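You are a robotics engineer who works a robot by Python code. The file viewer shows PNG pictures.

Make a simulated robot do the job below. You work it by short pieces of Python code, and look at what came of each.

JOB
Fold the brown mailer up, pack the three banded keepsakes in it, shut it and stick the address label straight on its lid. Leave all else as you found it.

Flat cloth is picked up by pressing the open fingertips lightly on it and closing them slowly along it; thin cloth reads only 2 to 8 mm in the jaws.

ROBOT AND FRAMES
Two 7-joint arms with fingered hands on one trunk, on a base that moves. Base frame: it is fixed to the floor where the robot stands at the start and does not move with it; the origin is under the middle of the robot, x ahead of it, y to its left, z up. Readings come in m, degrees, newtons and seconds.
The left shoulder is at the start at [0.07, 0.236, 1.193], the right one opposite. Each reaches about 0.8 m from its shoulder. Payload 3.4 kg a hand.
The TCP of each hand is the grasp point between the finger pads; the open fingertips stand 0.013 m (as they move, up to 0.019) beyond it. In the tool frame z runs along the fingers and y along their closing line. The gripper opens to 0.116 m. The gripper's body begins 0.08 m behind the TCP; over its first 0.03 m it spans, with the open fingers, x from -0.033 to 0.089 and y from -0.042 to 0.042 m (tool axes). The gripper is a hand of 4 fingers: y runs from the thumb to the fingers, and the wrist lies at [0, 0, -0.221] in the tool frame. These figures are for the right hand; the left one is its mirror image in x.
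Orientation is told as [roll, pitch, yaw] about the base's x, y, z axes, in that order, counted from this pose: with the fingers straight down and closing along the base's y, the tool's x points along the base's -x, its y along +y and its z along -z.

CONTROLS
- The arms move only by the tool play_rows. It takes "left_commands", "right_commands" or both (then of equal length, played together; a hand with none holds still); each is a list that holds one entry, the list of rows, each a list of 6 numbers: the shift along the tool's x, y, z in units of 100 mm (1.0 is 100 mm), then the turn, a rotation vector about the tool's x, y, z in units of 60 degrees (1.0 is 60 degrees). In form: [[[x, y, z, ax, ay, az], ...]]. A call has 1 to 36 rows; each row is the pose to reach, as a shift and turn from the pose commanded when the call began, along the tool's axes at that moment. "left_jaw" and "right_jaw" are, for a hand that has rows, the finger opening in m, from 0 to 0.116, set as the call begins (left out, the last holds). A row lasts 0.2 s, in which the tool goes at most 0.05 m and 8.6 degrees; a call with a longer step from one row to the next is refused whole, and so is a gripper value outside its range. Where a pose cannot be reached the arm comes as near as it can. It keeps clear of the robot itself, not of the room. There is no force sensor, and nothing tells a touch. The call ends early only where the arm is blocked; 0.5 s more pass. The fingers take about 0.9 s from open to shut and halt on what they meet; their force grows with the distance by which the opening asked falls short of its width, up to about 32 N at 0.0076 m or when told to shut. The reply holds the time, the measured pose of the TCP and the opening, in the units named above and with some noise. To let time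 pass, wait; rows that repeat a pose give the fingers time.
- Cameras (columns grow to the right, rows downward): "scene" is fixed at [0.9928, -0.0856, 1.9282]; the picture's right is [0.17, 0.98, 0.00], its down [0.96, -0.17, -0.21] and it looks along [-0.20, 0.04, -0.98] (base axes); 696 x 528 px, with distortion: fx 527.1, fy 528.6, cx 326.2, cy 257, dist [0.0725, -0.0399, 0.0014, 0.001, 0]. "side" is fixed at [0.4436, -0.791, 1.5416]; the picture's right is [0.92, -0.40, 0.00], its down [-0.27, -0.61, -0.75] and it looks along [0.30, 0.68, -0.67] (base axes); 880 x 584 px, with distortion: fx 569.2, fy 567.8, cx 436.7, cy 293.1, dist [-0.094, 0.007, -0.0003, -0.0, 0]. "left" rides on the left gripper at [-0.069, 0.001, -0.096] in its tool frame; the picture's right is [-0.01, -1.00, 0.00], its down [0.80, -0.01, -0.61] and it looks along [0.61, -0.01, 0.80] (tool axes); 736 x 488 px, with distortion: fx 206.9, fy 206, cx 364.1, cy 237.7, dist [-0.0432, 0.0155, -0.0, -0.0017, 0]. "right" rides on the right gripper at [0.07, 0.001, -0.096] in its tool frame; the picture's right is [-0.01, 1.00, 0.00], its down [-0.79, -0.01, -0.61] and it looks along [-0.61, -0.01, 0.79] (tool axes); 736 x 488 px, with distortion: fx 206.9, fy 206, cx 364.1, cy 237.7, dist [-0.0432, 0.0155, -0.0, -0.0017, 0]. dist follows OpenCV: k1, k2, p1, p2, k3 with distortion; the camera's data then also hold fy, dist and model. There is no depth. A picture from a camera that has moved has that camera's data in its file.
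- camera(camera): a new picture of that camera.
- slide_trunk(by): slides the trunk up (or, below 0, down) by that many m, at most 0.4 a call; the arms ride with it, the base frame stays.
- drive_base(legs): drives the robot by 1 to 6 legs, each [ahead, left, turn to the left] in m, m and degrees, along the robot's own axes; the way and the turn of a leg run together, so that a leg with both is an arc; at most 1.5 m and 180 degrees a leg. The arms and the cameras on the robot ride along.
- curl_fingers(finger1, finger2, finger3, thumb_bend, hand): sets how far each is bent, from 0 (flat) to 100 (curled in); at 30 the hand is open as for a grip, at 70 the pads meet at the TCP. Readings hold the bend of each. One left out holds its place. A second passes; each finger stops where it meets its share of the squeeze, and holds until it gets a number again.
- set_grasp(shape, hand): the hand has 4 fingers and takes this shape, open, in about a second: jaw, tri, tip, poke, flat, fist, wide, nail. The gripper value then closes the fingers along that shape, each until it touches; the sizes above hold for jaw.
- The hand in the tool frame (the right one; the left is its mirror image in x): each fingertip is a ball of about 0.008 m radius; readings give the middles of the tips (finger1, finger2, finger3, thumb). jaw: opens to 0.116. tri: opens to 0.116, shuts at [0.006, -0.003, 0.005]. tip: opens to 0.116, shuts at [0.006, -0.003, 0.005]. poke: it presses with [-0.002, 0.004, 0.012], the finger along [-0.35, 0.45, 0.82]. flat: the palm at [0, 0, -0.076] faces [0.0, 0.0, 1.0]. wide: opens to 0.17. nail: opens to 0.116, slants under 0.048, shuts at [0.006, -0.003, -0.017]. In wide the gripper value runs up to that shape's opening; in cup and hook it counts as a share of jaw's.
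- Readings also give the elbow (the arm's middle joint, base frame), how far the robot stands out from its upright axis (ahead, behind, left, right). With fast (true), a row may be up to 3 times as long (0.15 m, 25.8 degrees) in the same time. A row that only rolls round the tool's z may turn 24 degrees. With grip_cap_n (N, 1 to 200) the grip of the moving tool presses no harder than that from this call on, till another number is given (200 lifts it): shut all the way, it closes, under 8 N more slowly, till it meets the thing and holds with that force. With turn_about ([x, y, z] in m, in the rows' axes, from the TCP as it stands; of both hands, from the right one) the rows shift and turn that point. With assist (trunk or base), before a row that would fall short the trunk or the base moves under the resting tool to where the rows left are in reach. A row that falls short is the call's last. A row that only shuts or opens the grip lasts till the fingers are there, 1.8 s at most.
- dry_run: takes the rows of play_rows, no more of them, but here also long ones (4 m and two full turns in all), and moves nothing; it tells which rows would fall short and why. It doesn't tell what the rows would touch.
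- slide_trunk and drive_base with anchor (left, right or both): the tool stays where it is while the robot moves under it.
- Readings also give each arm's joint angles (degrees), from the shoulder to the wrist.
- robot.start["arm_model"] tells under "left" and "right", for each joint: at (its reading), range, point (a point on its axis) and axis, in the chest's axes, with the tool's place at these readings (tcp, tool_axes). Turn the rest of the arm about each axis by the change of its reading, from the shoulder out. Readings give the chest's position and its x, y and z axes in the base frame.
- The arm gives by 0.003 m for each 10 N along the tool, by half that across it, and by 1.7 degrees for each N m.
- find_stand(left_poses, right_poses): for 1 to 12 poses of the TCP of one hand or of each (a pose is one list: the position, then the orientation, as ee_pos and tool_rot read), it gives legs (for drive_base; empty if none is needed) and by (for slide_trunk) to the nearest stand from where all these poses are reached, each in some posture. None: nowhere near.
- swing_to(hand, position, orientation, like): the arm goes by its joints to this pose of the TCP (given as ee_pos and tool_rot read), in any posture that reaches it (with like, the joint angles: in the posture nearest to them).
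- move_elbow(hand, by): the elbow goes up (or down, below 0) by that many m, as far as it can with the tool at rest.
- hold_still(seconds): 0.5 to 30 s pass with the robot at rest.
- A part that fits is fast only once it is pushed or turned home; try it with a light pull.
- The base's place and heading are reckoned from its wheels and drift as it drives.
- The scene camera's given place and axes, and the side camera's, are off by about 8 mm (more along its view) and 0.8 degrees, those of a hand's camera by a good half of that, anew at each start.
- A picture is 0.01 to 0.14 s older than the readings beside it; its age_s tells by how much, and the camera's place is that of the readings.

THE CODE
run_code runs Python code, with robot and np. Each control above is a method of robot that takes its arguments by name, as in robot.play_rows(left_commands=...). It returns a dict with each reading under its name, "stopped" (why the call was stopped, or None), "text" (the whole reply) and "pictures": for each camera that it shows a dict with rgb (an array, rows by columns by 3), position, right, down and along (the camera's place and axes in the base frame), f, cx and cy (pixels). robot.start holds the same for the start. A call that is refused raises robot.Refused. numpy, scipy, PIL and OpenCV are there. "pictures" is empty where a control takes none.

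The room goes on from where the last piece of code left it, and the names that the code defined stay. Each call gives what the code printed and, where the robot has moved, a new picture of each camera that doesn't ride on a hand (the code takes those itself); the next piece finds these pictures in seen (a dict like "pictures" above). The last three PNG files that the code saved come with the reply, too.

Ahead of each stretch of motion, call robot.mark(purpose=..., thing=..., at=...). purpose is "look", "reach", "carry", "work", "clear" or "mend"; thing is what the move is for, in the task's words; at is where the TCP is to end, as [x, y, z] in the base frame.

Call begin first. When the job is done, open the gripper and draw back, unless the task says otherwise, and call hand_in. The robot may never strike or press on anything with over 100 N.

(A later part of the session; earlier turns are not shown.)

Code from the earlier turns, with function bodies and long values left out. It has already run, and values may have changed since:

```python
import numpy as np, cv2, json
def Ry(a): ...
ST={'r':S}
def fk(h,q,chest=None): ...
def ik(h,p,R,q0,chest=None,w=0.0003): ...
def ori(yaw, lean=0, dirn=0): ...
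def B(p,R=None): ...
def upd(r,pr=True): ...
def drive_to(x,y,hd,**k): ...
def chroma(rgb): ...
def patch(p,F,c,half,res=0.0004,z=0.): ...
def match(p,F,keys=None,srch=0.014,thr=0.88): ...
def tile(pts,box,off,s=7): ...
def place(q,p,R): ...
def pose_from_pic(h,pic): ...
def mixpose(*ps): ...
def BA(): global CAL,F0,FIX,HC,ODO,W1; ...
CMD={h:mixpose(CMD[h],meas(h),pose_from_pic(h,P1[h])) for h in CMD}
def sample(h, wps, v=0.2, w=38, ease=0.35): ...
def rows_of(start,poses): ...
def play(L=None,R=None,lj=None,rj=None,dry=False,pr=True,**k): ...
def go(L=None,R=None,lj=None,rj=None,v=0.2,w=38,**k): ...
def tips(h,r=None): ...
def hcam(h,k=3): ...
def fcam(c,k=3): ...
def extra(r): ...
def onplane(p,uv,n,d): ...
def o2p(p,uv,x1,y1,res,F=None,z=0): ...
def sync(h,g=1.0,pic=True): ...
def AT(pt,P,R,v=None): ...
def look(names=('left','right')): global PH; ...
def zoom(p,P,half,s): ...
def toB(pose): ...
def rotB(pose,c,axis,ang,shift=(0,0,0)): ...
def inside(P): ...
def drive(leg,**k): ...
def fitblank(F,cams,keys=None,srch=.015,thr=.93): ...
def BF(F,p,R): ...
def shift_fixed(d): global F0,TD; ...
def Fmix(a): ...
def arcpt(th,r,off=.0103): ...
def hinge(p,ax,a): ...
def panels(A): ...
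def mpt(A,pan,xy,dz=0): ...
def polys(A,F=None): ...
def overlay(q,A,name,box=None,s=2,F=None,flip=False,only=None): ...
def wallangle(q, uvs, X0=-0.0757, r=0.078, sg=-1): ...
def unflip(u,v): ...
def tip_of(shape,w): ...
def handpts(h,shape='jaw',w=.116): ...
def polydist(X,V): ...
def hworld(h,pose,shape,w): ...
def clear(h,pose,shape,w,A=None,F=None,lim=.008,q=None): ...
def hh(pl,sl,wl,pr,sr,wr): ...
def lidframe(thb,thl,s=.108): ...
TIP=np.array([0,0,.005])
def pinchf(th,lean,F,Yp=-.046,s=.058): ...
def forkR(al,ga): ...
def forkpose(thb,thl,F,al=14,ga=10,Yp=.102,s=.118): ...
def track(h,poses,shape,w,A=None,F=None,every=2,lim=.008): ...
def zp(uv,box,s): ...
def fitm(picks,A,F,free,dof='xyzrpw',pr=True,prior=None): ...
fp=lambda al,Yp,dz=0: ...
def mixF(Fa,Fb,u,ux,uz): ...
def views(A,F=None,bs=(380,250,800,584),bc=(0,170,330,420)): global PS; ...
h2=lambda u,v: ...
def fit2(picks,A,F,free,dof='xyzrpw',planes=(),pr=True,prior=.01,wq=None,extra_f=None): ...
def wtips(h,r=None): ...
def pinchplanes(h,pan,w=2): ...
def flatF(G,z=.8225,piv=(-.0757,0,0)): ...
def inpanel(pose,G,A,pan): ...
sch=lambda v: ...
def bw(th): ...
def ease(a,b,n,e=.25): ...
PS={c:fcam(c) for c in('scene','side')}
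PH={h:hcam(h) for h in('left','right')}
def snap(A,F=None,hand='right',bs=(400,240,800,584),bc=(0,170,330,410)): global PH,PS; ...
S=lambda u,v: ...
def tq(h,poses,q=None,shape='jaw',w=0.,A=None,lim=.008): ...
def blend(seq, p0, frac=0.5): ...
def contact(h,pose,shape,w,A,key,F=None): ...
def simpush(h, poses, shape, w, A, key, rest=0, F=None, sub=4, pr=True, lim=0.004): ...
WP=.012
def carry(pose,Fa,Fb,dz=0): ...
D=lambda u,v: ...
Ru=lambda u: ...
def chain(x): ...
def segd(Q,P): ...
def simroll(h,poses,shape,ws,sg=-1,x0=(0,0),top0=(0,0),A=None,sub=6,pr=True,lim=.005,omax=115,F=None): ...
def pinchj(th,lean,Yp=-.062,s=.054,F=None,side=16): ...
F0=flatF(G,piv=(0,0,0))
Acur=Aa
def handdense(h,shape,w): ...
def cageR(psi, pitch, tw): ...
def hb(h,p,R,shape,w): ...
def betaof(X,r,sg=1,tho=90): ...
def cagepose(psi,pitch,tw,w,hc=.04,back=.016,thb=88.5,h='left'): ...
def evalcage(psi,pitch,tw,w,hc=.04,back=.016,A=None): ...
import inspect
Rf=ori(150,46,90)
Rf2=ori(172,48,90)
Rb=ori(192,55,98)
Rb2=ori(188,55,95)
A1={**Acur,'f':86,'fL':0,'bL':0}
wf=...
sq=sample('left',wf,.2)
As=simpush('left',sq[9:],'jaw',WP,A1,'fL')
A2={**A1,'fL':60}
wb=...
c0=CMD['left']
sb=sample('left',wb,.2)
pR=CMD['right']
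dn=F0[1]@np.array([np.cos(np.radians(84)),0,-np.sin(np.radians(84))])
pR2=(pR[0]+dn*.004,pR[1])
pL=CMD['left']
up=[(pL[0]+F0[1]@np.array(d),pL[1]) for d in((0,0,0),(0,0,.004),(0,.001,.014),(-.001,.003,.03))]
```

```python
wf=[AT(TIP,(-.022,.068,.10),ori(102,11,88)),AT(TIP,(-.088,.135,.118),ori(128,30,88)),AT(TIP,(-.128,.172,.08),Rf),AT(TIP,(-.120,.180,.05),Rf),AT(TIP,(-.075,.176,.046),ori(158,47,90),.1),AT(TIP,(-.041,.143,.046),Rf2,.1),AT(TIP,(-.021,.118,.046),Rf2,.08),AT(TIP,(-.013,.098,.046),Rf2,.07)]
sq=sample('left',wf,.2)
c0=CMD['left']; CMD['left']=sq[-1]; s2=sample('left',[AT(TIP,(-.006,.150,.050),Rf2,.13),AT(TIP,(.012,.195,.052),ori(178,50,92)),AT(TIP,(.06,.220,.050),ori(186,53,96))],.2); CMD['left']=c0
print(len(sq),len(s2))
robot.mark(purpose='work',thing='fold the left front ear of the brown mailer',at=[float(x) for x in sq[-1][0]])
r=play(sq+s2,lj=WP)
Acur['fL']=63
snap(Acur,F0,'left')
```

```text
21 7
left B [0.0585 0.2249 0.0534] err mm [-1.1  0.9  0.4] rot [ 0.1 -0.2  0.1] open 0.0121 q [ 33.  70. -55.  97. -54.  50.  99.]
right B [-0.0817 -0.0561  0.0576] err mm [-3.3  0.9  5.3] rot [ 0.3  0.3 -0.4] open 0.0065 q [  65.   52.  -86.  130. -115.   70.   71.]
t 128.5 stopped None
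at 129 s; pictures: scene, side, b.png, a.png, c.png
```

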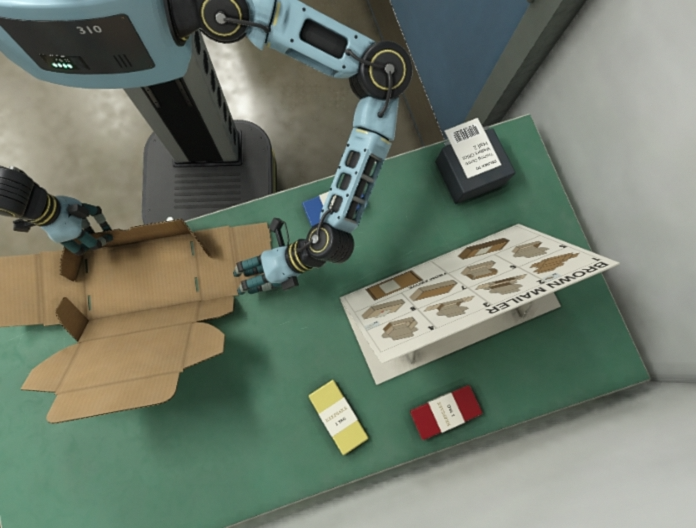

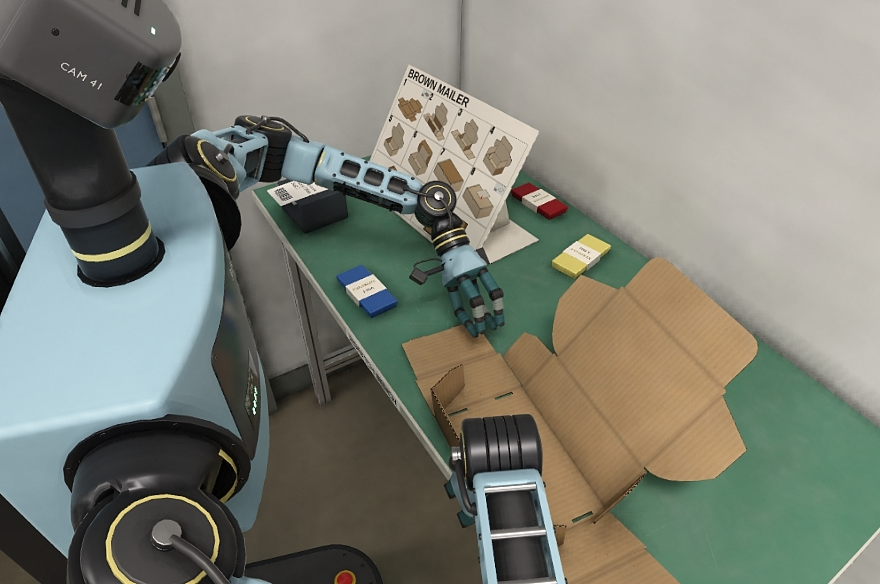

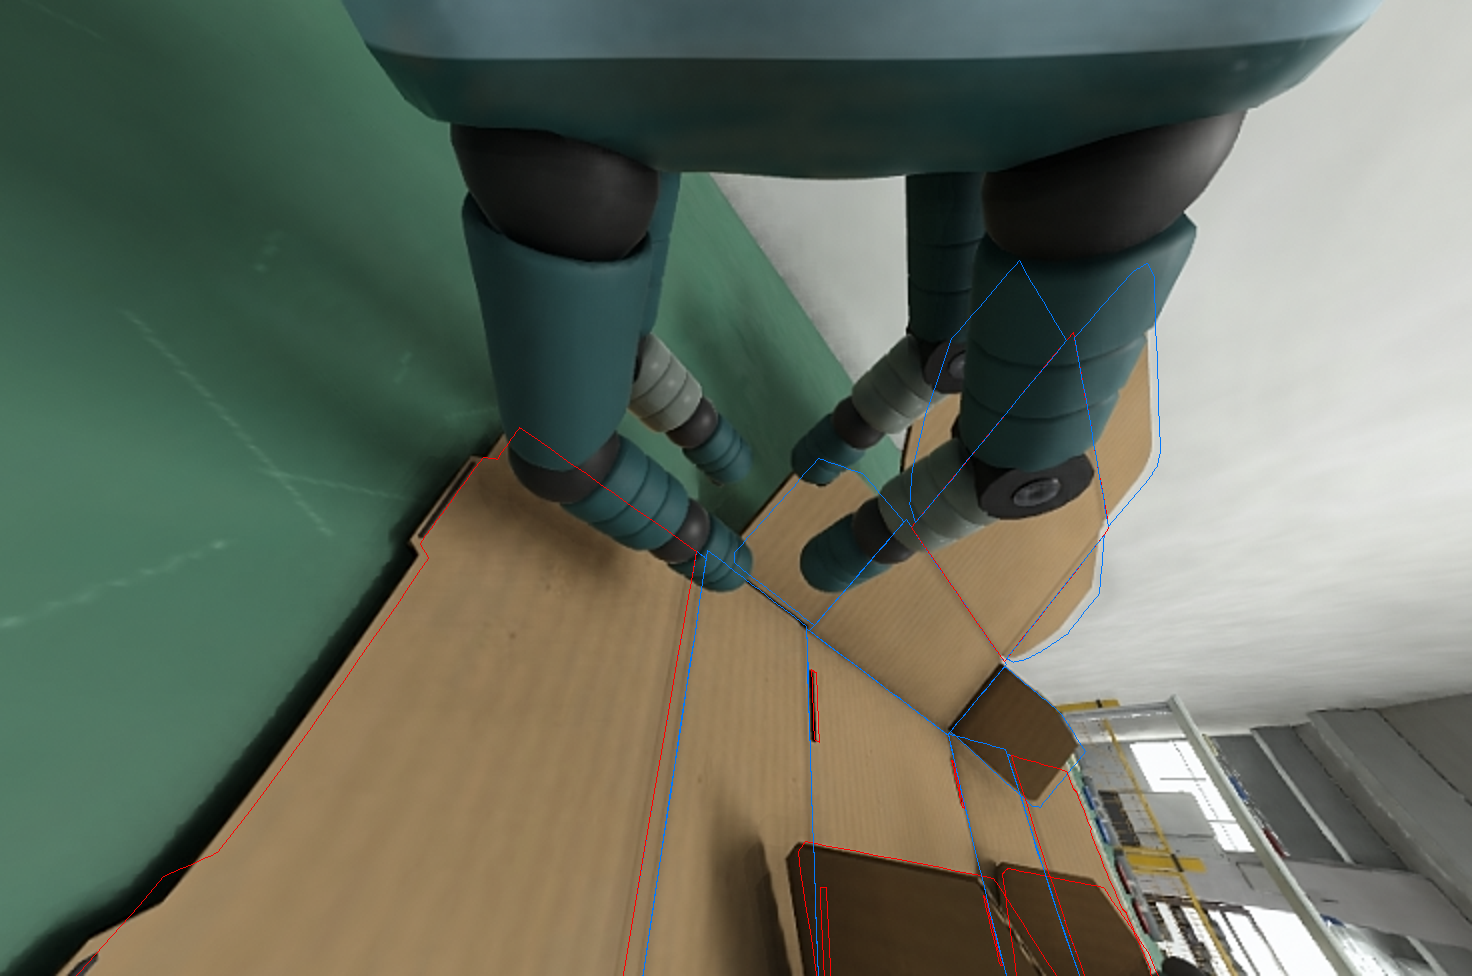

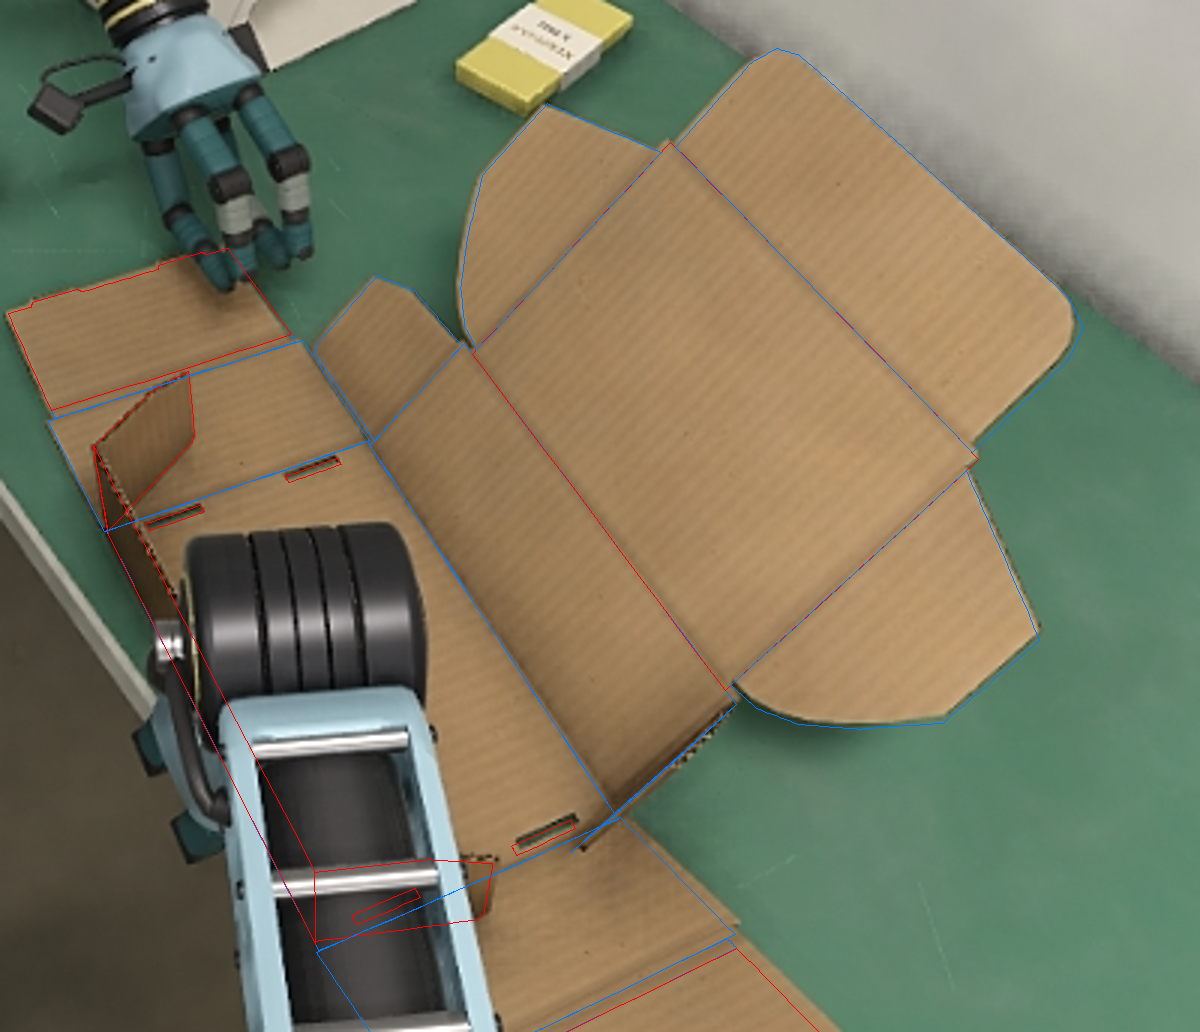

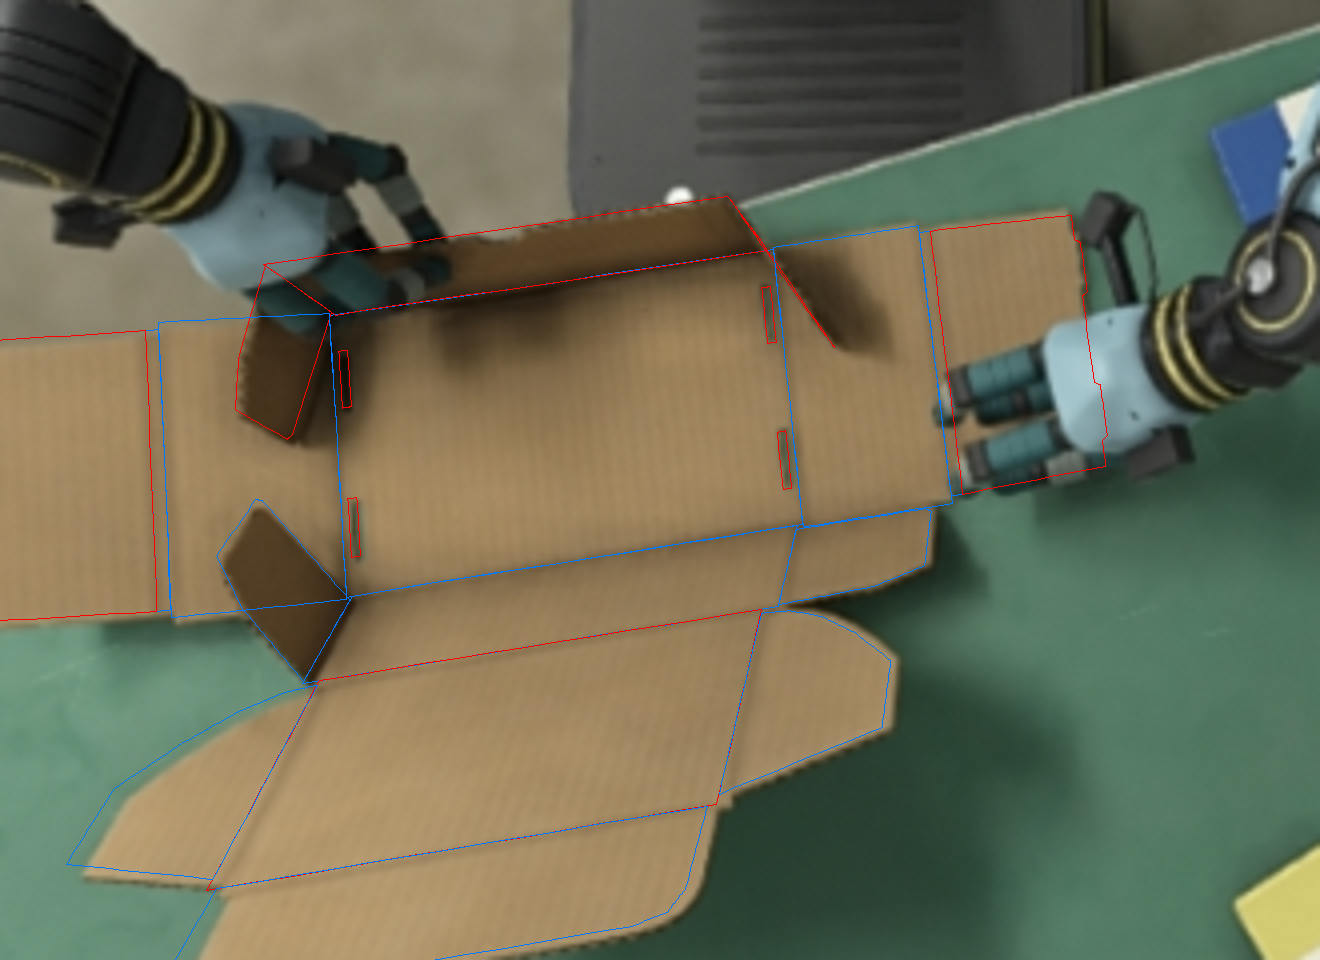

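```python
A2={**Acur,'bL':0}
wb=[AT(TIP,(.115,.219,.040),Rb),AT(TIP,(.144,.204,.034),Rb),AT(TIP,(.138,.180,.033),Rb,.1),AT(TIP,(.094,.172,.039),Rb,.1),AT(TIP,(.057,.139,.050),Rb2,.1),AT(TIP,(.039,.116,.056),Rb2,.08),AT(TIP,(.030,.093,.061),Rb2,.07)]
sb=sample('left',wb,.16)
print(len(sb)); Bs=simpush('left',sb,'jaw',WP,A2,'bL')
track('left',sb,'jaw',WP,Bs,every=3)
def shaft(h,pose,w,side,x='n',shape='jaw',n=25):
    b,k,t=handdense(h,shape,w); s=(1 if h=='right' else -1)*(1 if x=='c' else -1); f=np.linspace(0,1,n)
    P=np.c_[np.full(n,s*.019),side*(k[0]+(t[0]-k[0])*f),k[1]+(t[1]-k[1])*f]; return P@pose[1].T+pose[0],.012-.004*f
def wallfrom(h,pose,w,A,wall,ear,F=None,lo=40):
    X=[shaft(h,pose,w,sd) for sd in(1,-1)]; r=np.r_[X[0][1],X[1][1]]; X=np.r_[X[0][0],X[1][0]]
    for th in np.arange(100,lo,-.25):
        Aa={**A,wall:th}; d=polydist(X,polys(Aa,F or F0)[ear])-r
        if d.min()<0:
            i=d.argmin(); T=panels(Aa)[ear][0]; c=(((X[i]-(F or F0)[0])@(F or F0)[1])-T[:3,3])@T[:3,:3]
            return th,'e%.0f back%.0f'%((abs(c[1])-.115)*1000,(24-i%25)*49.5/24)
    return lo,'-'
Rp=ori(270,86,90); NT=(.019,0,.005)
for (x,y,z,w,pb,pf) in[(.040,.123,.095,.116,60,63),(.040,.123,.086,.116,60,63),(.02,.119,.089,.116,66,63),(0,.114,.0895,.116,73,63),(0,.110,.0865,.085,80,70),(0,.106,.082,.05,86,76),(0,.106,.080,.05,86,76)]:
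    p=AT(NT,(x,y,z),Rp); Aa={**Acur,'bL':pb,'fL':pf}
    tb=wallfrom('left',p,w,Aa,'b','bL'); tf=wallfrom('left',p,w,Aa,'f','fL'); q,e,a=ik('left',*p,[45,65,-80,100,-10,45,145])
    print(x,y,z,w,tb,tf,q.round(0),clear('left',p,'jaw',w,{**Aa,'b':max(tb[0],50),'f':max(tf[0],67)},q=q))
```

```text
15
0 [0.068 0.224 0.052] bL 0 tip+n 30 [0.13  0.214 0.028] []
1 [0.092 0.224 0.047] bL 0 tip+n 20 [0.142 0.215 0.005] []
2 [0.122 0.222 0.041] bL 0 tip+c 12 [0.135 0.206 0.008] []
3 [0.143 0.206 0.037] bL 0 tip+c 5 [ 0.144  0.19  -0.011] []
4 [0.139 0.187 0.036] bL 6 mid+c 1 [ 0.147  0.174 -0.01 ] []
5 [0.123 0.18  0.037] bL 27 mid+c 0 [ 0.15   0.177 -0.009] []
6 [0.104 0.178 0.04 ] bL 43 mid+c 1 [ 0.14   0.181 -0.012] []
7 [0.086 0.173 0.044] bL 55 mid+c 1 [ 0.131  0.187 -0.012] []
8 [0.072 0.16  0.048] bL 69 tip+c 1 [ 0.108  0.174 -0.01 ] []
9 [0.06  0.146 0.052] bL 84 tip+c 1 [ 0.103  0.181 -0.01 ] []
10 [0.049 0.135 0.055] bL 93 tip+c 0 [ 0.099  0.189 -0.009] []
11 [0.04  0.123 0.058] bL 103 tip+n 1 [ 0.118  0.167 -0.01 ] []
12 [0.034 0.111 0.061] bL 113 tip+n 1 [ 0.116  0.175 -0.01 ] []
13 [0.031 0.101 0.063] bL 119 tip+n 0 [ 0.116  0.182 -0.01 ] []
14 [0.03  0.097 0.064] bL 121 tip+n 0 [ 0.116  0.185 -0.01 ] []
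  l 0 [ 34.  68. -55.  94. -55.  52.  99.] 0.0 0.0 []
  l 3 [ 44.  51. -57.  71. -57.  58. 100.] 0.0 0.0 ['bL:tip+c 5']
  l 6 [ 40.  57. -59.  86. -59.  50. 106.] 0.0 0.0 ['bL:mid+c 1']
  l 9 [ 39.  61. -61.  98. -63.  45. 111.] 0.0 0.0 ['bL:tip+c 1']
  l 12 [ 40.  60. -64. 106. -70.  40. 121.] 0.0 0.0 ['bL:tip+n 1']
  l 14 [ 41.  59. -65. 107. -73.  39. 125.] 0.0 0.0 ['fL:mid-c 8', 'bL:tip+n 1']
0.04 0.123 0.095 0.116 (40, '-') (40, '-') [ 47.  61. -79.  91.  -6.  53. 150.] ['bL:mid+n 7']
0.04 0.123 0.086 0.116 (np.float64(47.5), 'e46 back16') (40, '-') [ 46.  60. -79.  89.  -6.  53. 149.] ['bL:mid+n 1']
0.02 0.119 0.089 0.116 (np.float64(61.25), 'e41 back14') (np.float64(68.25), 'e74 back29') [ 45.  63. -79.  95.  -5.  50. 148.] ['fL:mid-n -1', 'bL:mid+n -1']
0 0.114 0.0895 0.116 (np.float64(72.75), 'e41 back14') (np.float64(73.25), 'e45 back23') [ 43.  65. -79. 100.  -5.  47. 146.] ['fL:mid-n -1', 'bL:mid+n -1']
0 0.11 0.0865 0.085 (np.float64(81.25), 'e37 back12') (np.float64(81.0), 'e39 back19') [ 43.  64. -79. 100.  -5.  47. 146.] ['fL:mid-n -1', 'bL:mid+n -1']
0 0.106 0.082 0.05 (np.float64(90.0), 'e38 back12') (np.float64(90.25), 'e36 back19') [ 43.  63. -79.  99.  -5.  47. 146.] ['fL:mid-n -1', 'bL:mid+n -0']
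0 0.106 0.08 0.05 (np.float64(93.75), 'e33 back12') (np.float64(94.5), 'e30 back19') [ 42.  63. -79.  99.  -5.  47. 145.] ['fL:mid-n -1', 'bL:mid+n -0', 'dL:mid+c 1']
at 129 s; pictures: none, as the robot has not moved
```

```python
c0=CMD['left']; CMD['left']=sb[-1]; s2=sample('left',[AT(TIP,(.028,.138,.062),Rb2,.13),AT(TIP,(.024,.178,.070),ori(194,61,94)),AT(TIP,(.024,.195,.098),ori(208,72,92))],.18); CMD['left']=c0
A3={**Acur,'bL':60}
track('left',s2,'jaw',WP,A3,every=1)
robot.mark(purpose='work',thing='fold the left back ear of the brown mailer',at=[float(x) for x in sb[-1][0]])
r=play(sb+s2)
Acur['bL']=60
snap(Acur,F0,'left')
```

```text
l 0 [ 39.  60. -62. 107. -73.  40. 124.] 0.0 0.0 ['bL:mid-n -10']
  l 1 [ 37.  62. -61. 108. -69.  41. 120.] 0.0 0.0 ['bL:mid-n -8']
  l 2 [ 35.  66. -59. 107. -63.  42. 115.] 0.0 0.0 ['bL:tip-n -5']
  l 3 [ 29.  70. -54. 105. -50.  44. 105.] 0.0 0.0 []
  l 4 [ 26.  71. -52. 102. -42.  48. 103.] 0.0 0.0 []
  l 5 [ 25.  71. -50. 100. -35.  51. 103.] 0.0 0.0 []
  l 6 [ 24.  71. -50.  99. -31.  53. 103.] 0.0 0.0 []
  l 7 [ 24.  71. -49.  99. -30.  53. 104.] 0.0 0.0 []
left B [0.0239 0.1992 0.1013] err mm [ 0.1 -0.5  1.8] rot [ 0.1 -0.   0.3] open 0.0117 q [ 25.  73. -51. 100. -28.  52. 103.]
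right B [-0.0801 -0.0568  0.056 ] err mm [-1.7  0.2  3.7] rot [ 0.4  0.1 -0.5] open 0.0059 q [  64.   52.  -86.  130. -115.   70.   71.]
t 133.8 stopped None
at 134 s; pictures: scene, side, b.png, a.png, c.png
```

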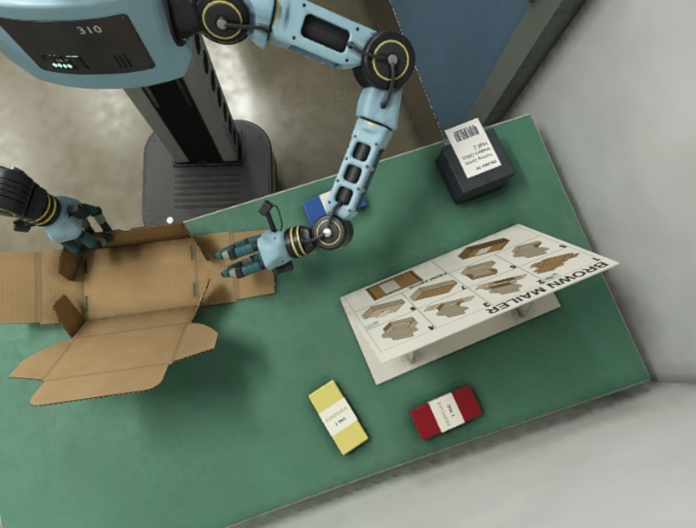

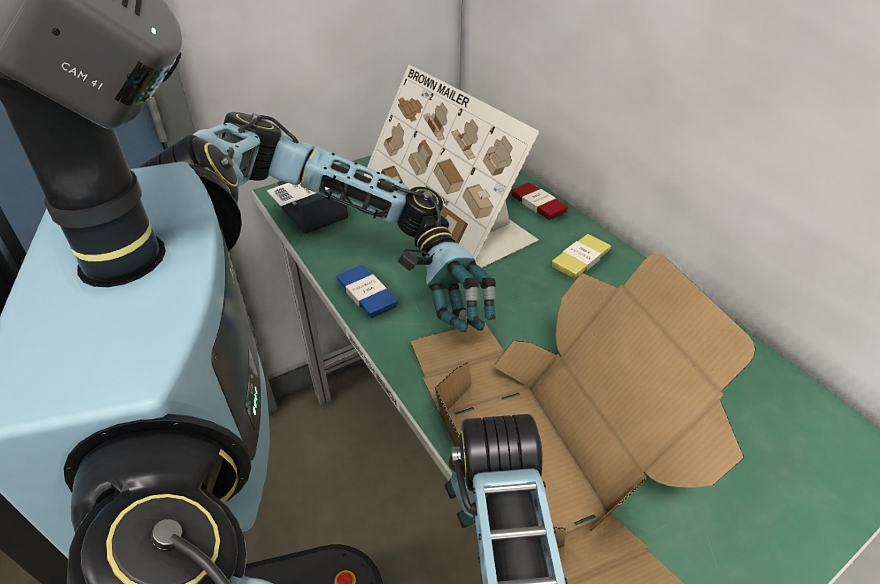

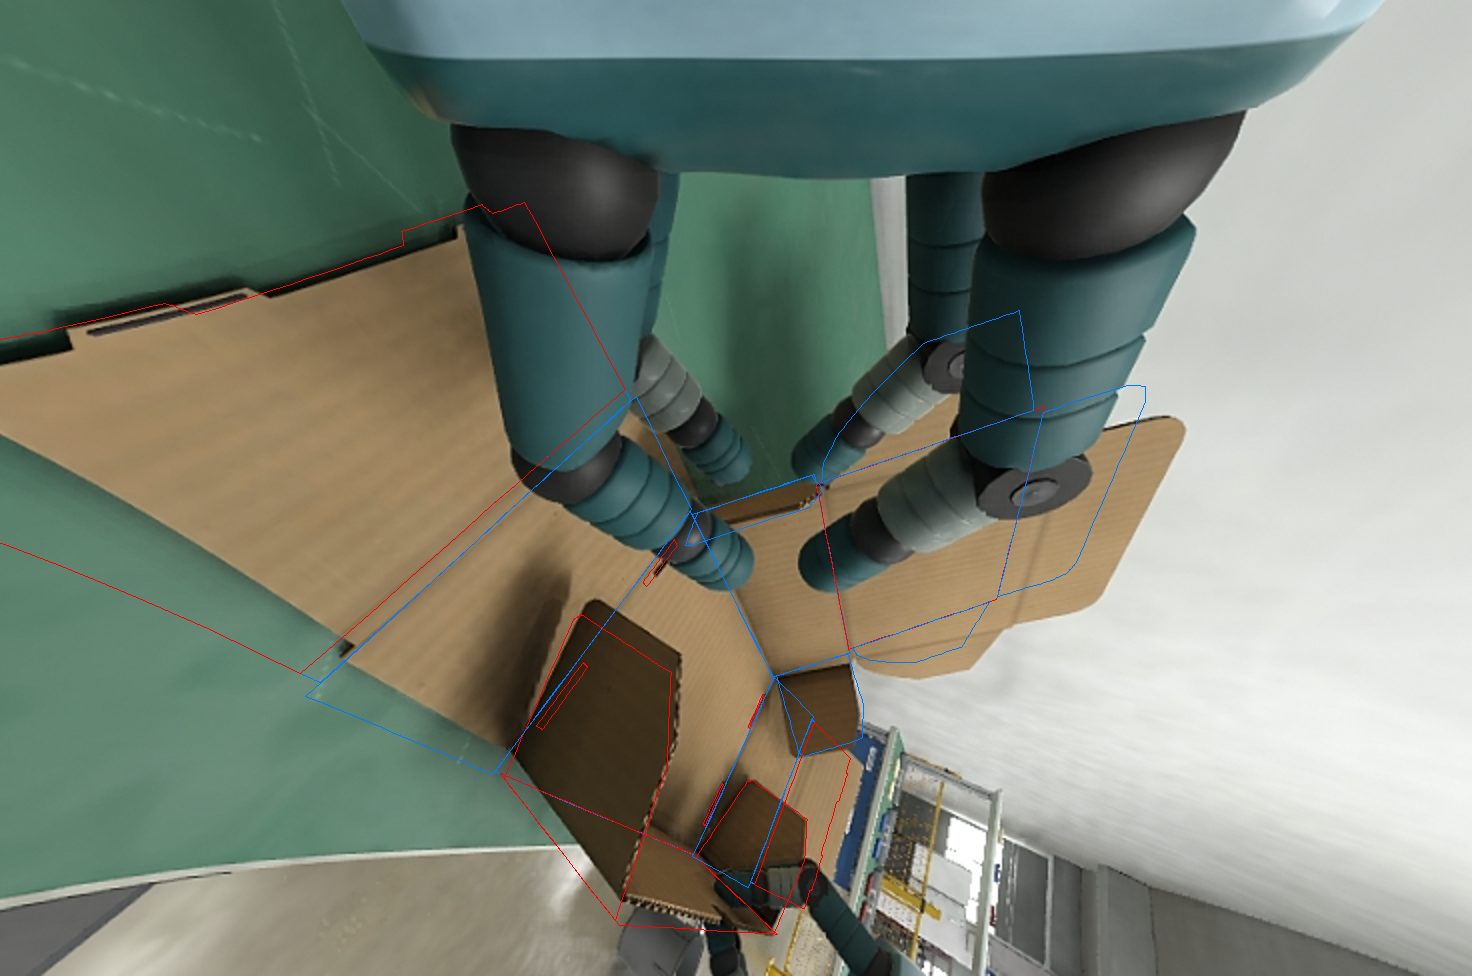

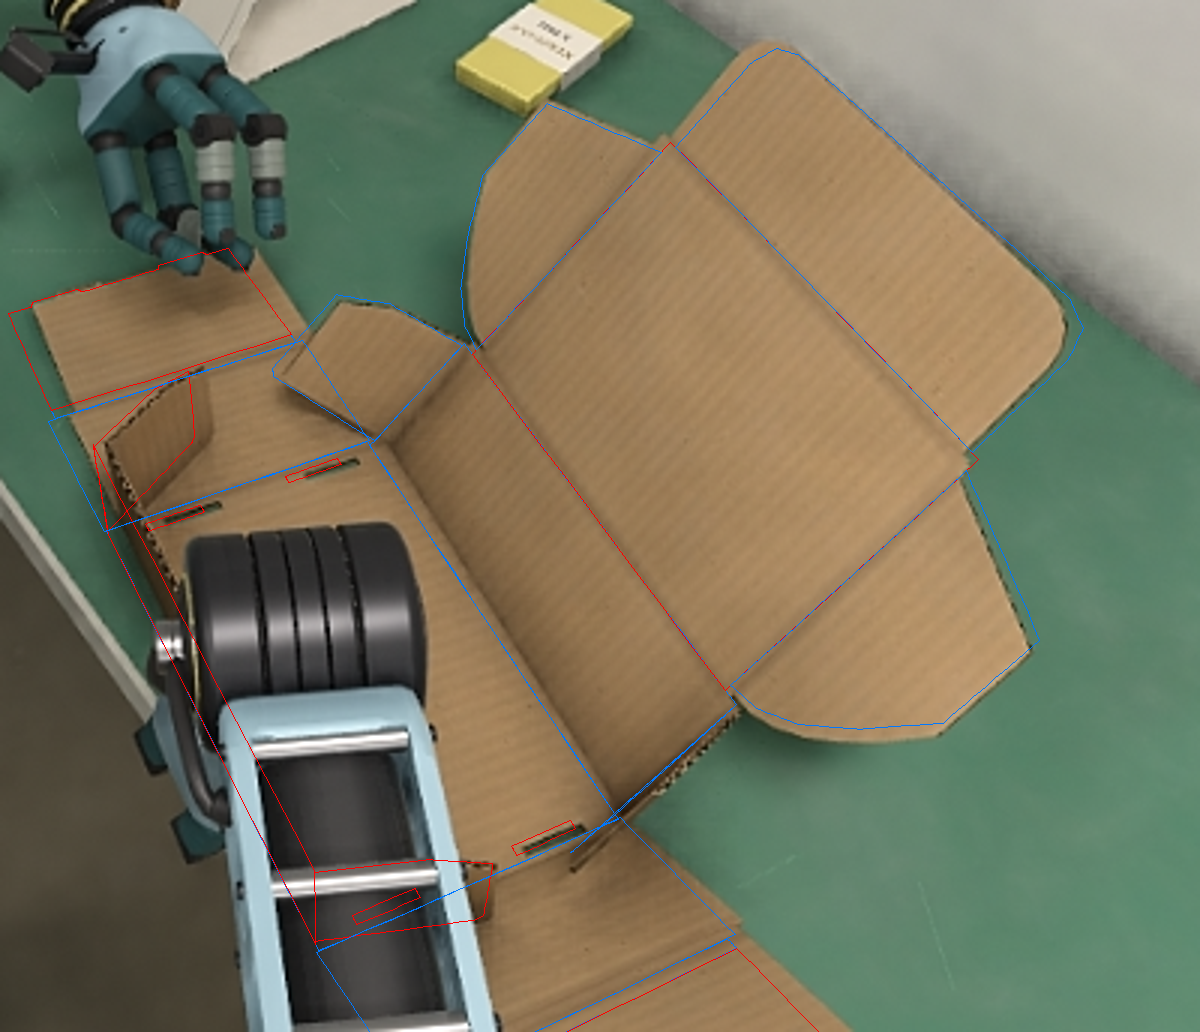

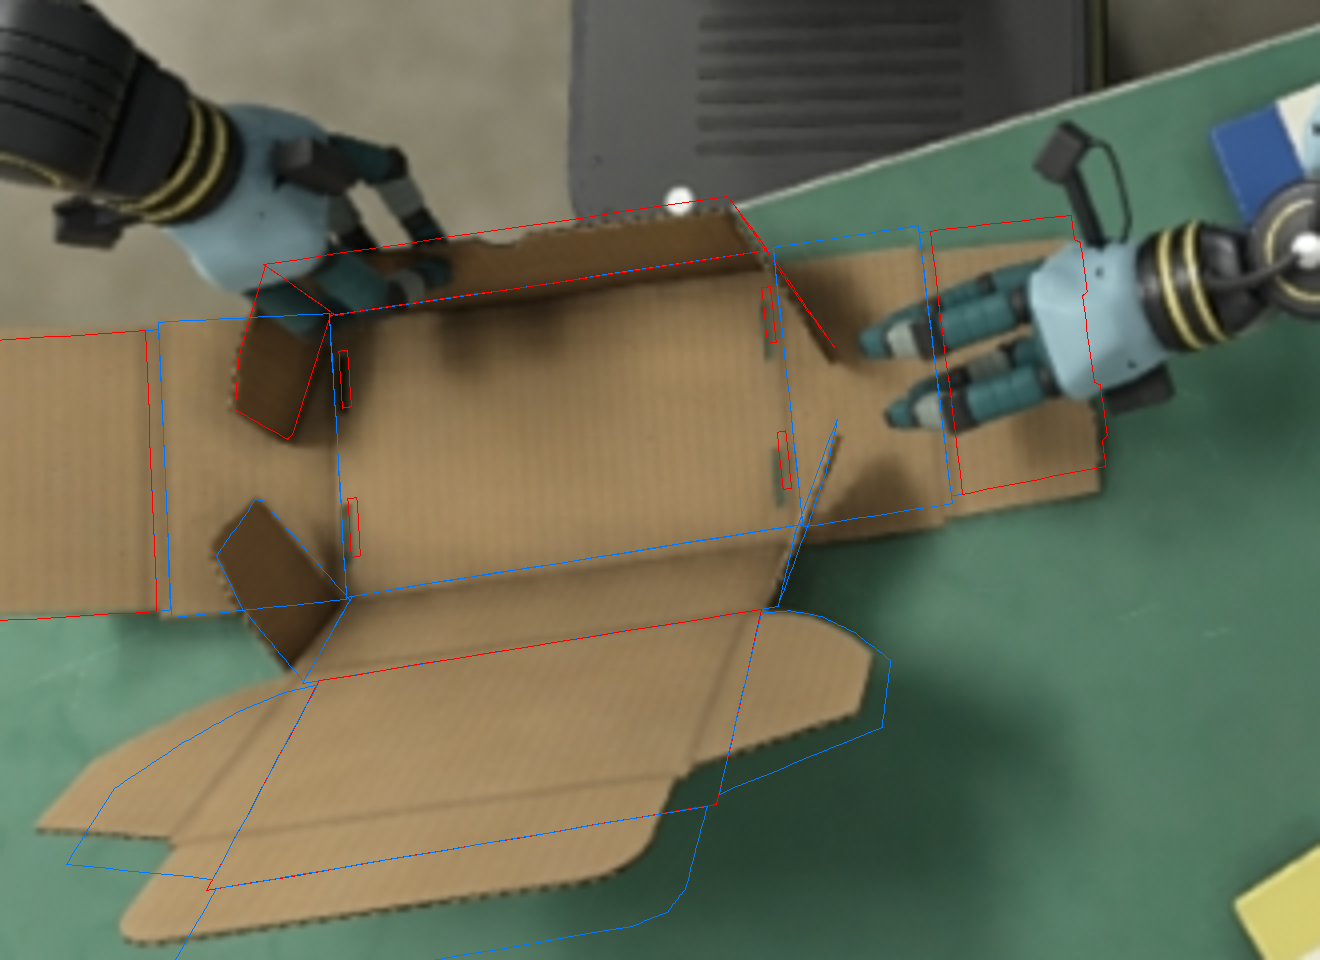

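```python
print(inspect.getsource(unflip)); print(S,D)
sc,sd,lc=PS['scene'],PS['side'],PH['left']
S=lambda u,v:np.array([(u+.5)/4-.5,(v+.5)/4-.5+170]); D=lambda u,v:np.array([(u+.5)/3-.5+400,(v+.5)/3-.5+240])
pk=[(sc,S(172,843),'lid',(.302,-.107)),(sc,S(680,777),'lid',(.302,.107)),(sc,S(1101,490),'iL',(.070,.280)),(sc,S(733,209),'f',(-.1535,.115)),
(sc,S(768,332),'base',(-.04,.112)),(sc,S(779,479),'base',(.04,.112)),(sc,S(341,383),'base',(-.04,-.112)),(sc,S(346,532),'base',(.04,-.112)),
(sc,S(233,412),'fR',(-.137,-.1865)),(sc,S(289,441),'fR',(-.081,-.185)),(sc,S(213,546),'bR',(.137,-.1865)),(sc,S(257,499),'bR',(.081,-.185)),(sc,S(839,436),'bL',(.081,.185)),
(sd,D(33,303),'iL',(-.07,.28)),(sd,D(257,249),'iL',(.07,.28)),(sd,D(667,135),'lid',(.302,.107)),(sd,D(968,458),'lid',(.302,-.107)),(sd,D(204,368),'fL',(-.137,.1865)),(sd,D(107,441),'f',(-.1535,.115)),
(sd,D(350,301),'bL',(.137,.1865)),(sd,D(283,372),'bL',(.081,.185)),(sd,D(193,513),'base',(-.04,.112)),(sd,D(333,468),'base',(.04,.112)),(sd,D(554,838),'base',(.04,-.112)),(sd,D(739,710),'b',(.1535,-.115)),
(lc,unflip(680,656),'fL',(-.137,.1865)),(lc,unflip(594,600),'fL',(-.081,.185)),(lc,unflip(624,897),'f',(-.1535,.115))]
G,Aa=fit2(pk,Acur,F0,['f','b','lid','fL','bL','fR','bR'],'xyzrpw',pinchplanes('right','f',1))
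G,Aa=fit2(pk,Acur,F0,['f','b','lid','fL','bL','fR','bR'],'xyw',pinchplanes('right','f',1))
snap(Aa,G,'right')
```

```text
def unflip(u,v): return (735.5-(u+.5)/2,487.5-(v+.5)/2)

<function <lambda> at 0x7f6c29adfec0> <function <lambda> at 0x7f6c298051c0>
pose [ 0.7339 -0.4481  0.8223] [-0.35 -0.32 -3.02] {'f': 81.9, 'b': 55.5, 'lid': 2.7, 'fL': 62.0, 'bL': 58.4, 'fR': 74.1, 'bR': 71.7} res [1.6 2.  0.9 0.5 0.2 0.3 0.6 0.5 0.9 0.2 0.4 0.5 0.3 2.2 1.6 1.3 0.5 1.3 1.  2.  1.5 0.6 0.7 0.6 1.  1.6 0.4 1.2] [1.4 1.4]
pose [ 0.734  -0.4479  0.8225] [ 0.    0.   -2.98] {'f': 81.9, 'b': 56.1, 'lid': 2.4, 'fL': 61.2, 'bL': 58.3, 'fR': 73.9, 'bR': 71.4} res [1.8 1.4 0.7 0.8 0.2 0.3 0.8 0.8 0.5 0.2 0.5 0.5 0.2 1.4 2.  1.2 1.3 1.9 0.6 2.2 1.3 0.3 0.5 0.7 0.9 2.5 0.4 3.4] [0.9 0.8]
at 134 s; pictures: b.png, a.png, c.png
```

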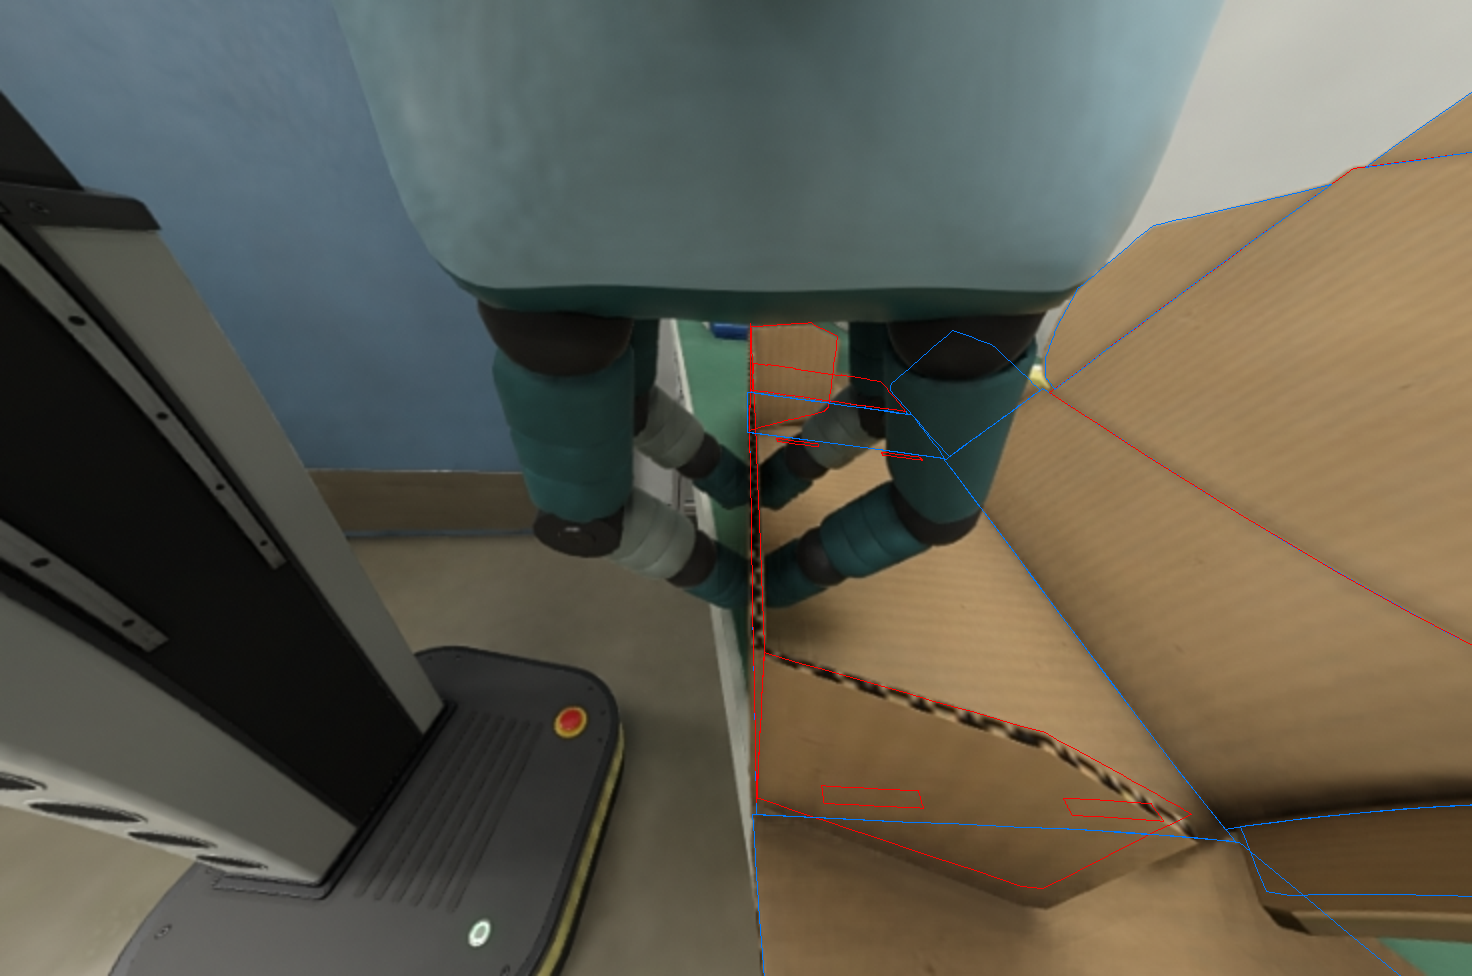

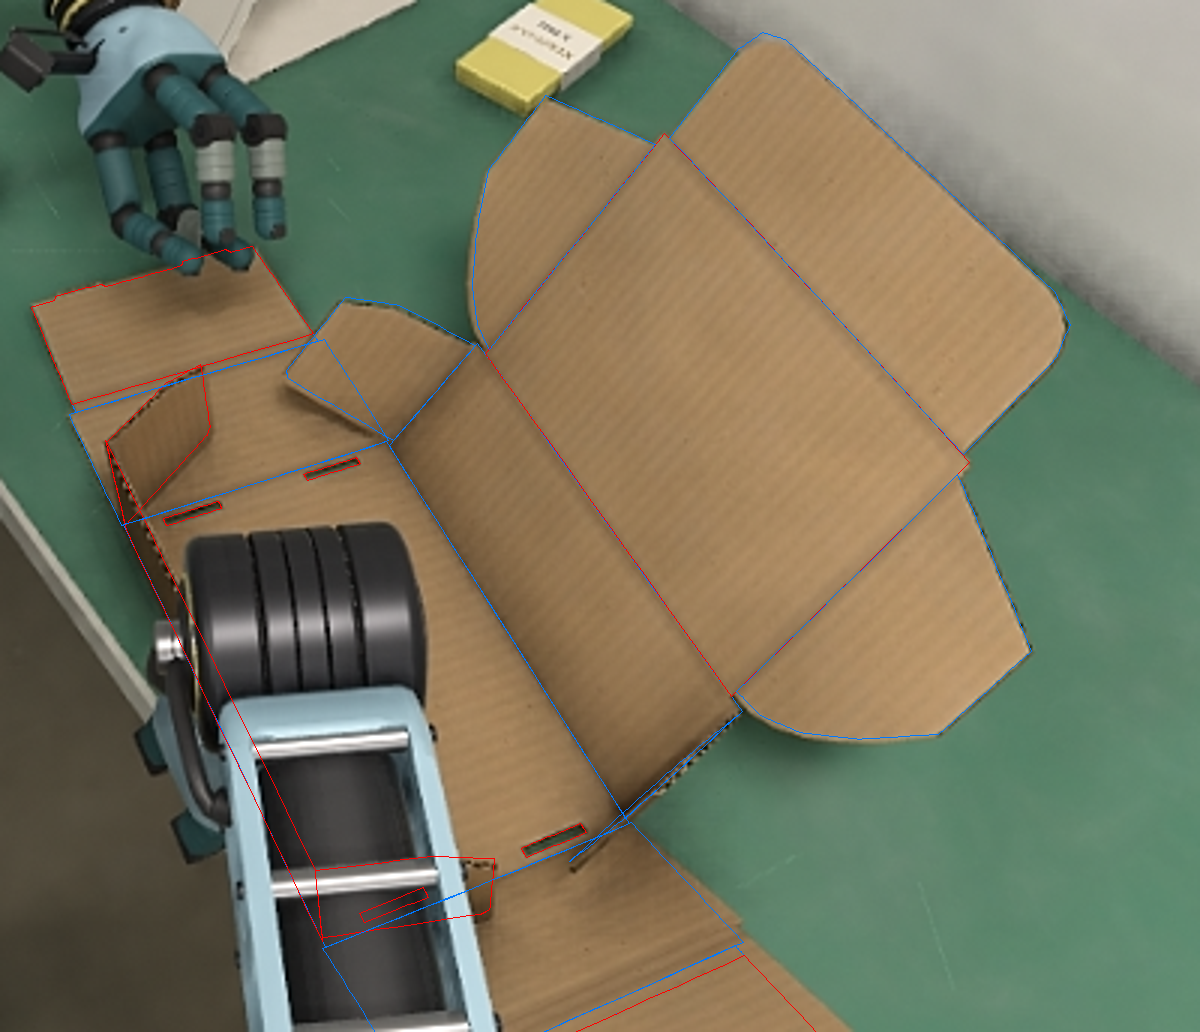

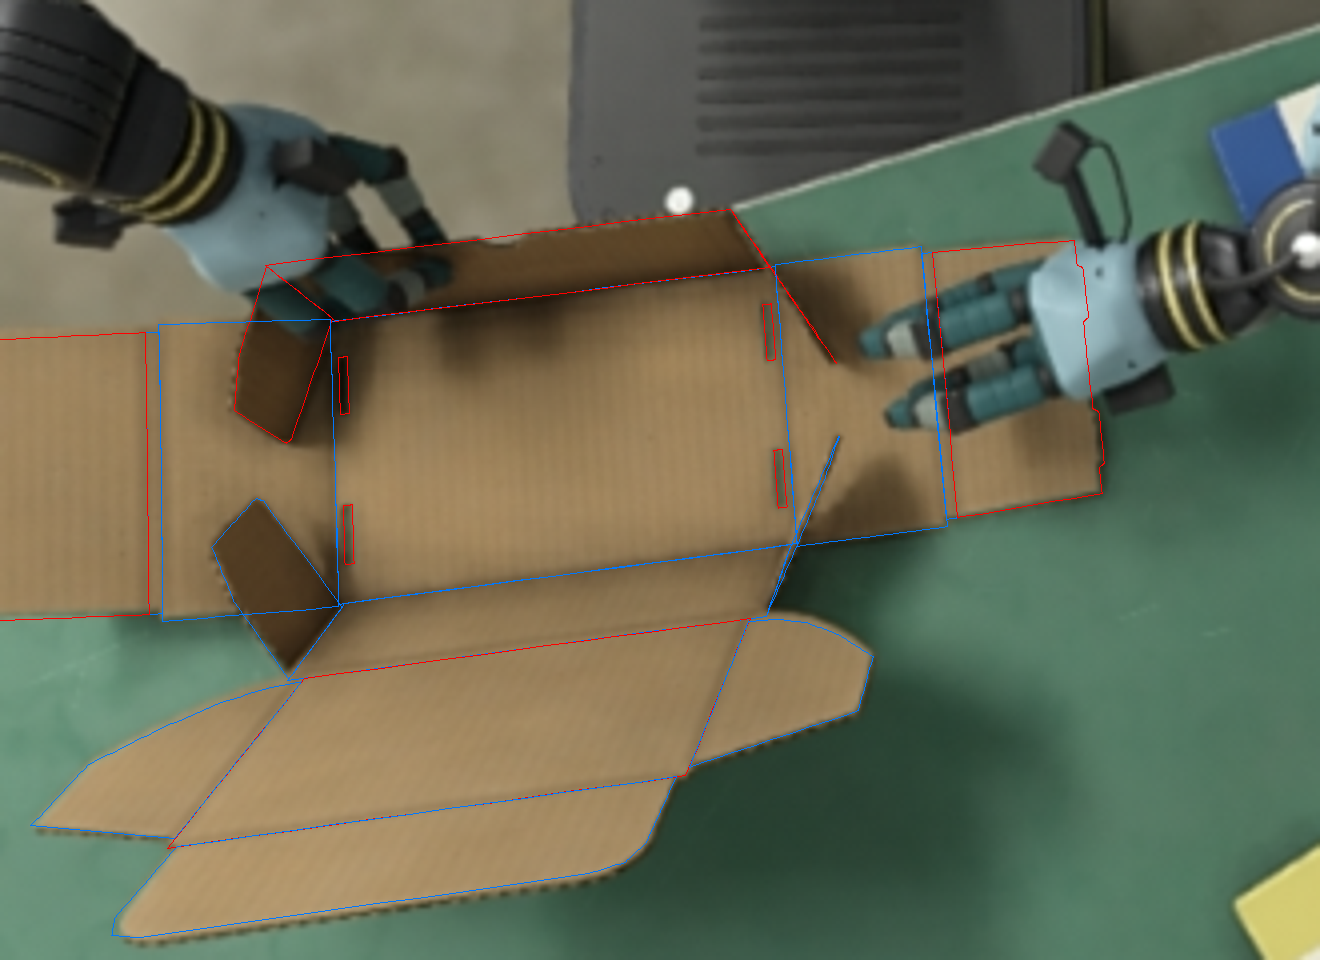

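```python
F0=G; Acur=Aa
def press(x,y,z,roll=0,lean=86):
    # lower fingers' middle at (x,y); z is the height of the back finger; roll lifts the front finger
    R=Ry(roll)@ori(270,lean,90); return AT(NT,(x,y,z+.066*np.sin(np.radians(roll))),R)
wp=[AT(TIP,(.032,.188,.122),ori(238,81,91)),press(.042,.150,.104,3),press(.043,.127,.092,3)+(.08,),press(.036,.123,.0855,3)+(.05,),press(.018,.118,.0868,2.5)+(.05,),press(0,.112,.0868,0)+(.05,)]
sq=sample('left',wp,.15); print(len(sq)); q=ST['r']['left_joint angles']
for i,p in enumerate(sq):
    y=toB(p)[0][1]; pb=min(75,max(58,58+(.128-y)*1000*1.5)); Aa={**Acur,'bL':pb}
    pp=(p[0]+[0,0,.0015],p[1]); tb=wallfrom('left',pp,.116,Aa,'b','bL',lo=55); tf=wallfrom('left',pp,.116,Aa,'f','fL',lo=66); q,e,a=ik('left',*p,q)
    print(i,toB(p)[0].round(3),tb,tf,q.round(0),clear('left',p,'jaw',.116,{**Aa,'b':max(tb[0],56)},q=q))
```

```text
18
0 [0.013 0.202 0.102] (55, '-') (66, '-') [ 26.  72. -52.  98. -28.  54. 105.] []
1 [0.018 0.202 0.107] (55, '-') (66, '-') [ 27.  70. -52.  96. -27.  56. 110.] []
2 [0.023 0.2   0.114] (55, '-') (66, '-') [ 29.  69. -53.  94. -26.  58. 117.] []
3 [0.028 0.197 0.119] (55, '-') (66, '-') [ 30.  68. -54.  92. -24.  60. 123.] []
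4 [0.031 0.194 0.122] (55, '-') (66, '-') [ 31.  66. -54.  91. -22.  61. 129.] []
5 [0.034 0.19  0.124] (55, '-') (66, '-') [ 32.  65. -56.  89. -21.  62. 135.] []
6 [0.037 0.184 0.125] (55, '-') (66, '-') [ 34.  64. -57.  88. -20.  62. 142.] []
7 [0.039 0.177 0.126] (55, '-') (66, '-') [ 35.  62. -58.  87. -20.  62. 149.] []
8 [0.042 0.167 0.126] (55, '-') (66, '-') [ 36.  61. -60.  87. -19.  62. 155.] []
9 [0.043 0.156 0.127] (55, '-') (66, '-') [ 37.  60. -61.  86. -18.  61. 162.] []
10 [0.044 0.142 0.123] (55, '-') (66, '-') [ 38.  58. -62.  86. -18.  59. 163.] []
11 [0.044 0.13  0.114] (55, '-') (66, '-') [ 38.  56. -63.  85. -19.  58. 163.] []
12 [0.037 0.127 0.108] (55, '-') (66, '-') [ 37.  56. -63.  86. -19.  57. 162.] ['bL:mid+n 2']
13 [0.028 0.124 0.109] (np.float64(57.0), 'e41 back14') (66, '-') [ 35.  57. -63.  89. -18.  56. 161.] ['fL:mid-n 8', 'bL:mid+n -2']
14 [0.019 0.122 0.109] (np.float64(63.75), 'e37 back12') (66, '-') [ 34.  58. -62.  92. -18.  54. 160.] ['fL:mid-n 5', 'bL:mid+n -2']
15 [0.01  0.119 0.108] (np.float64(69.0), 'e37 back12') (66, '-') [ 33.  59. -62.  94. -18.  53. 158.] ['fL:mid-n 4', 'bL:mid+n -2']
16 [0.002 0.116 0.107] (np.float64(73.25), 'e36 back12') (np.float64(74.75), 'e46 back25') [ 32.  60. -62.  96. -18.  52. 157.] ['fL:mid-n 1', 'bL:mid+n -2']
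17 [-0.     0.116  0.106] (np.float64(74.75), 'e36 back12') (np.float64(75.5), 'e42 back25') [ 31.  60. -62.  96. -18.  51. 156.] ['fL:mid-n 1', 'bL:mid+n -2']
at 134 s; pictures: none, as the robot has not moved
```

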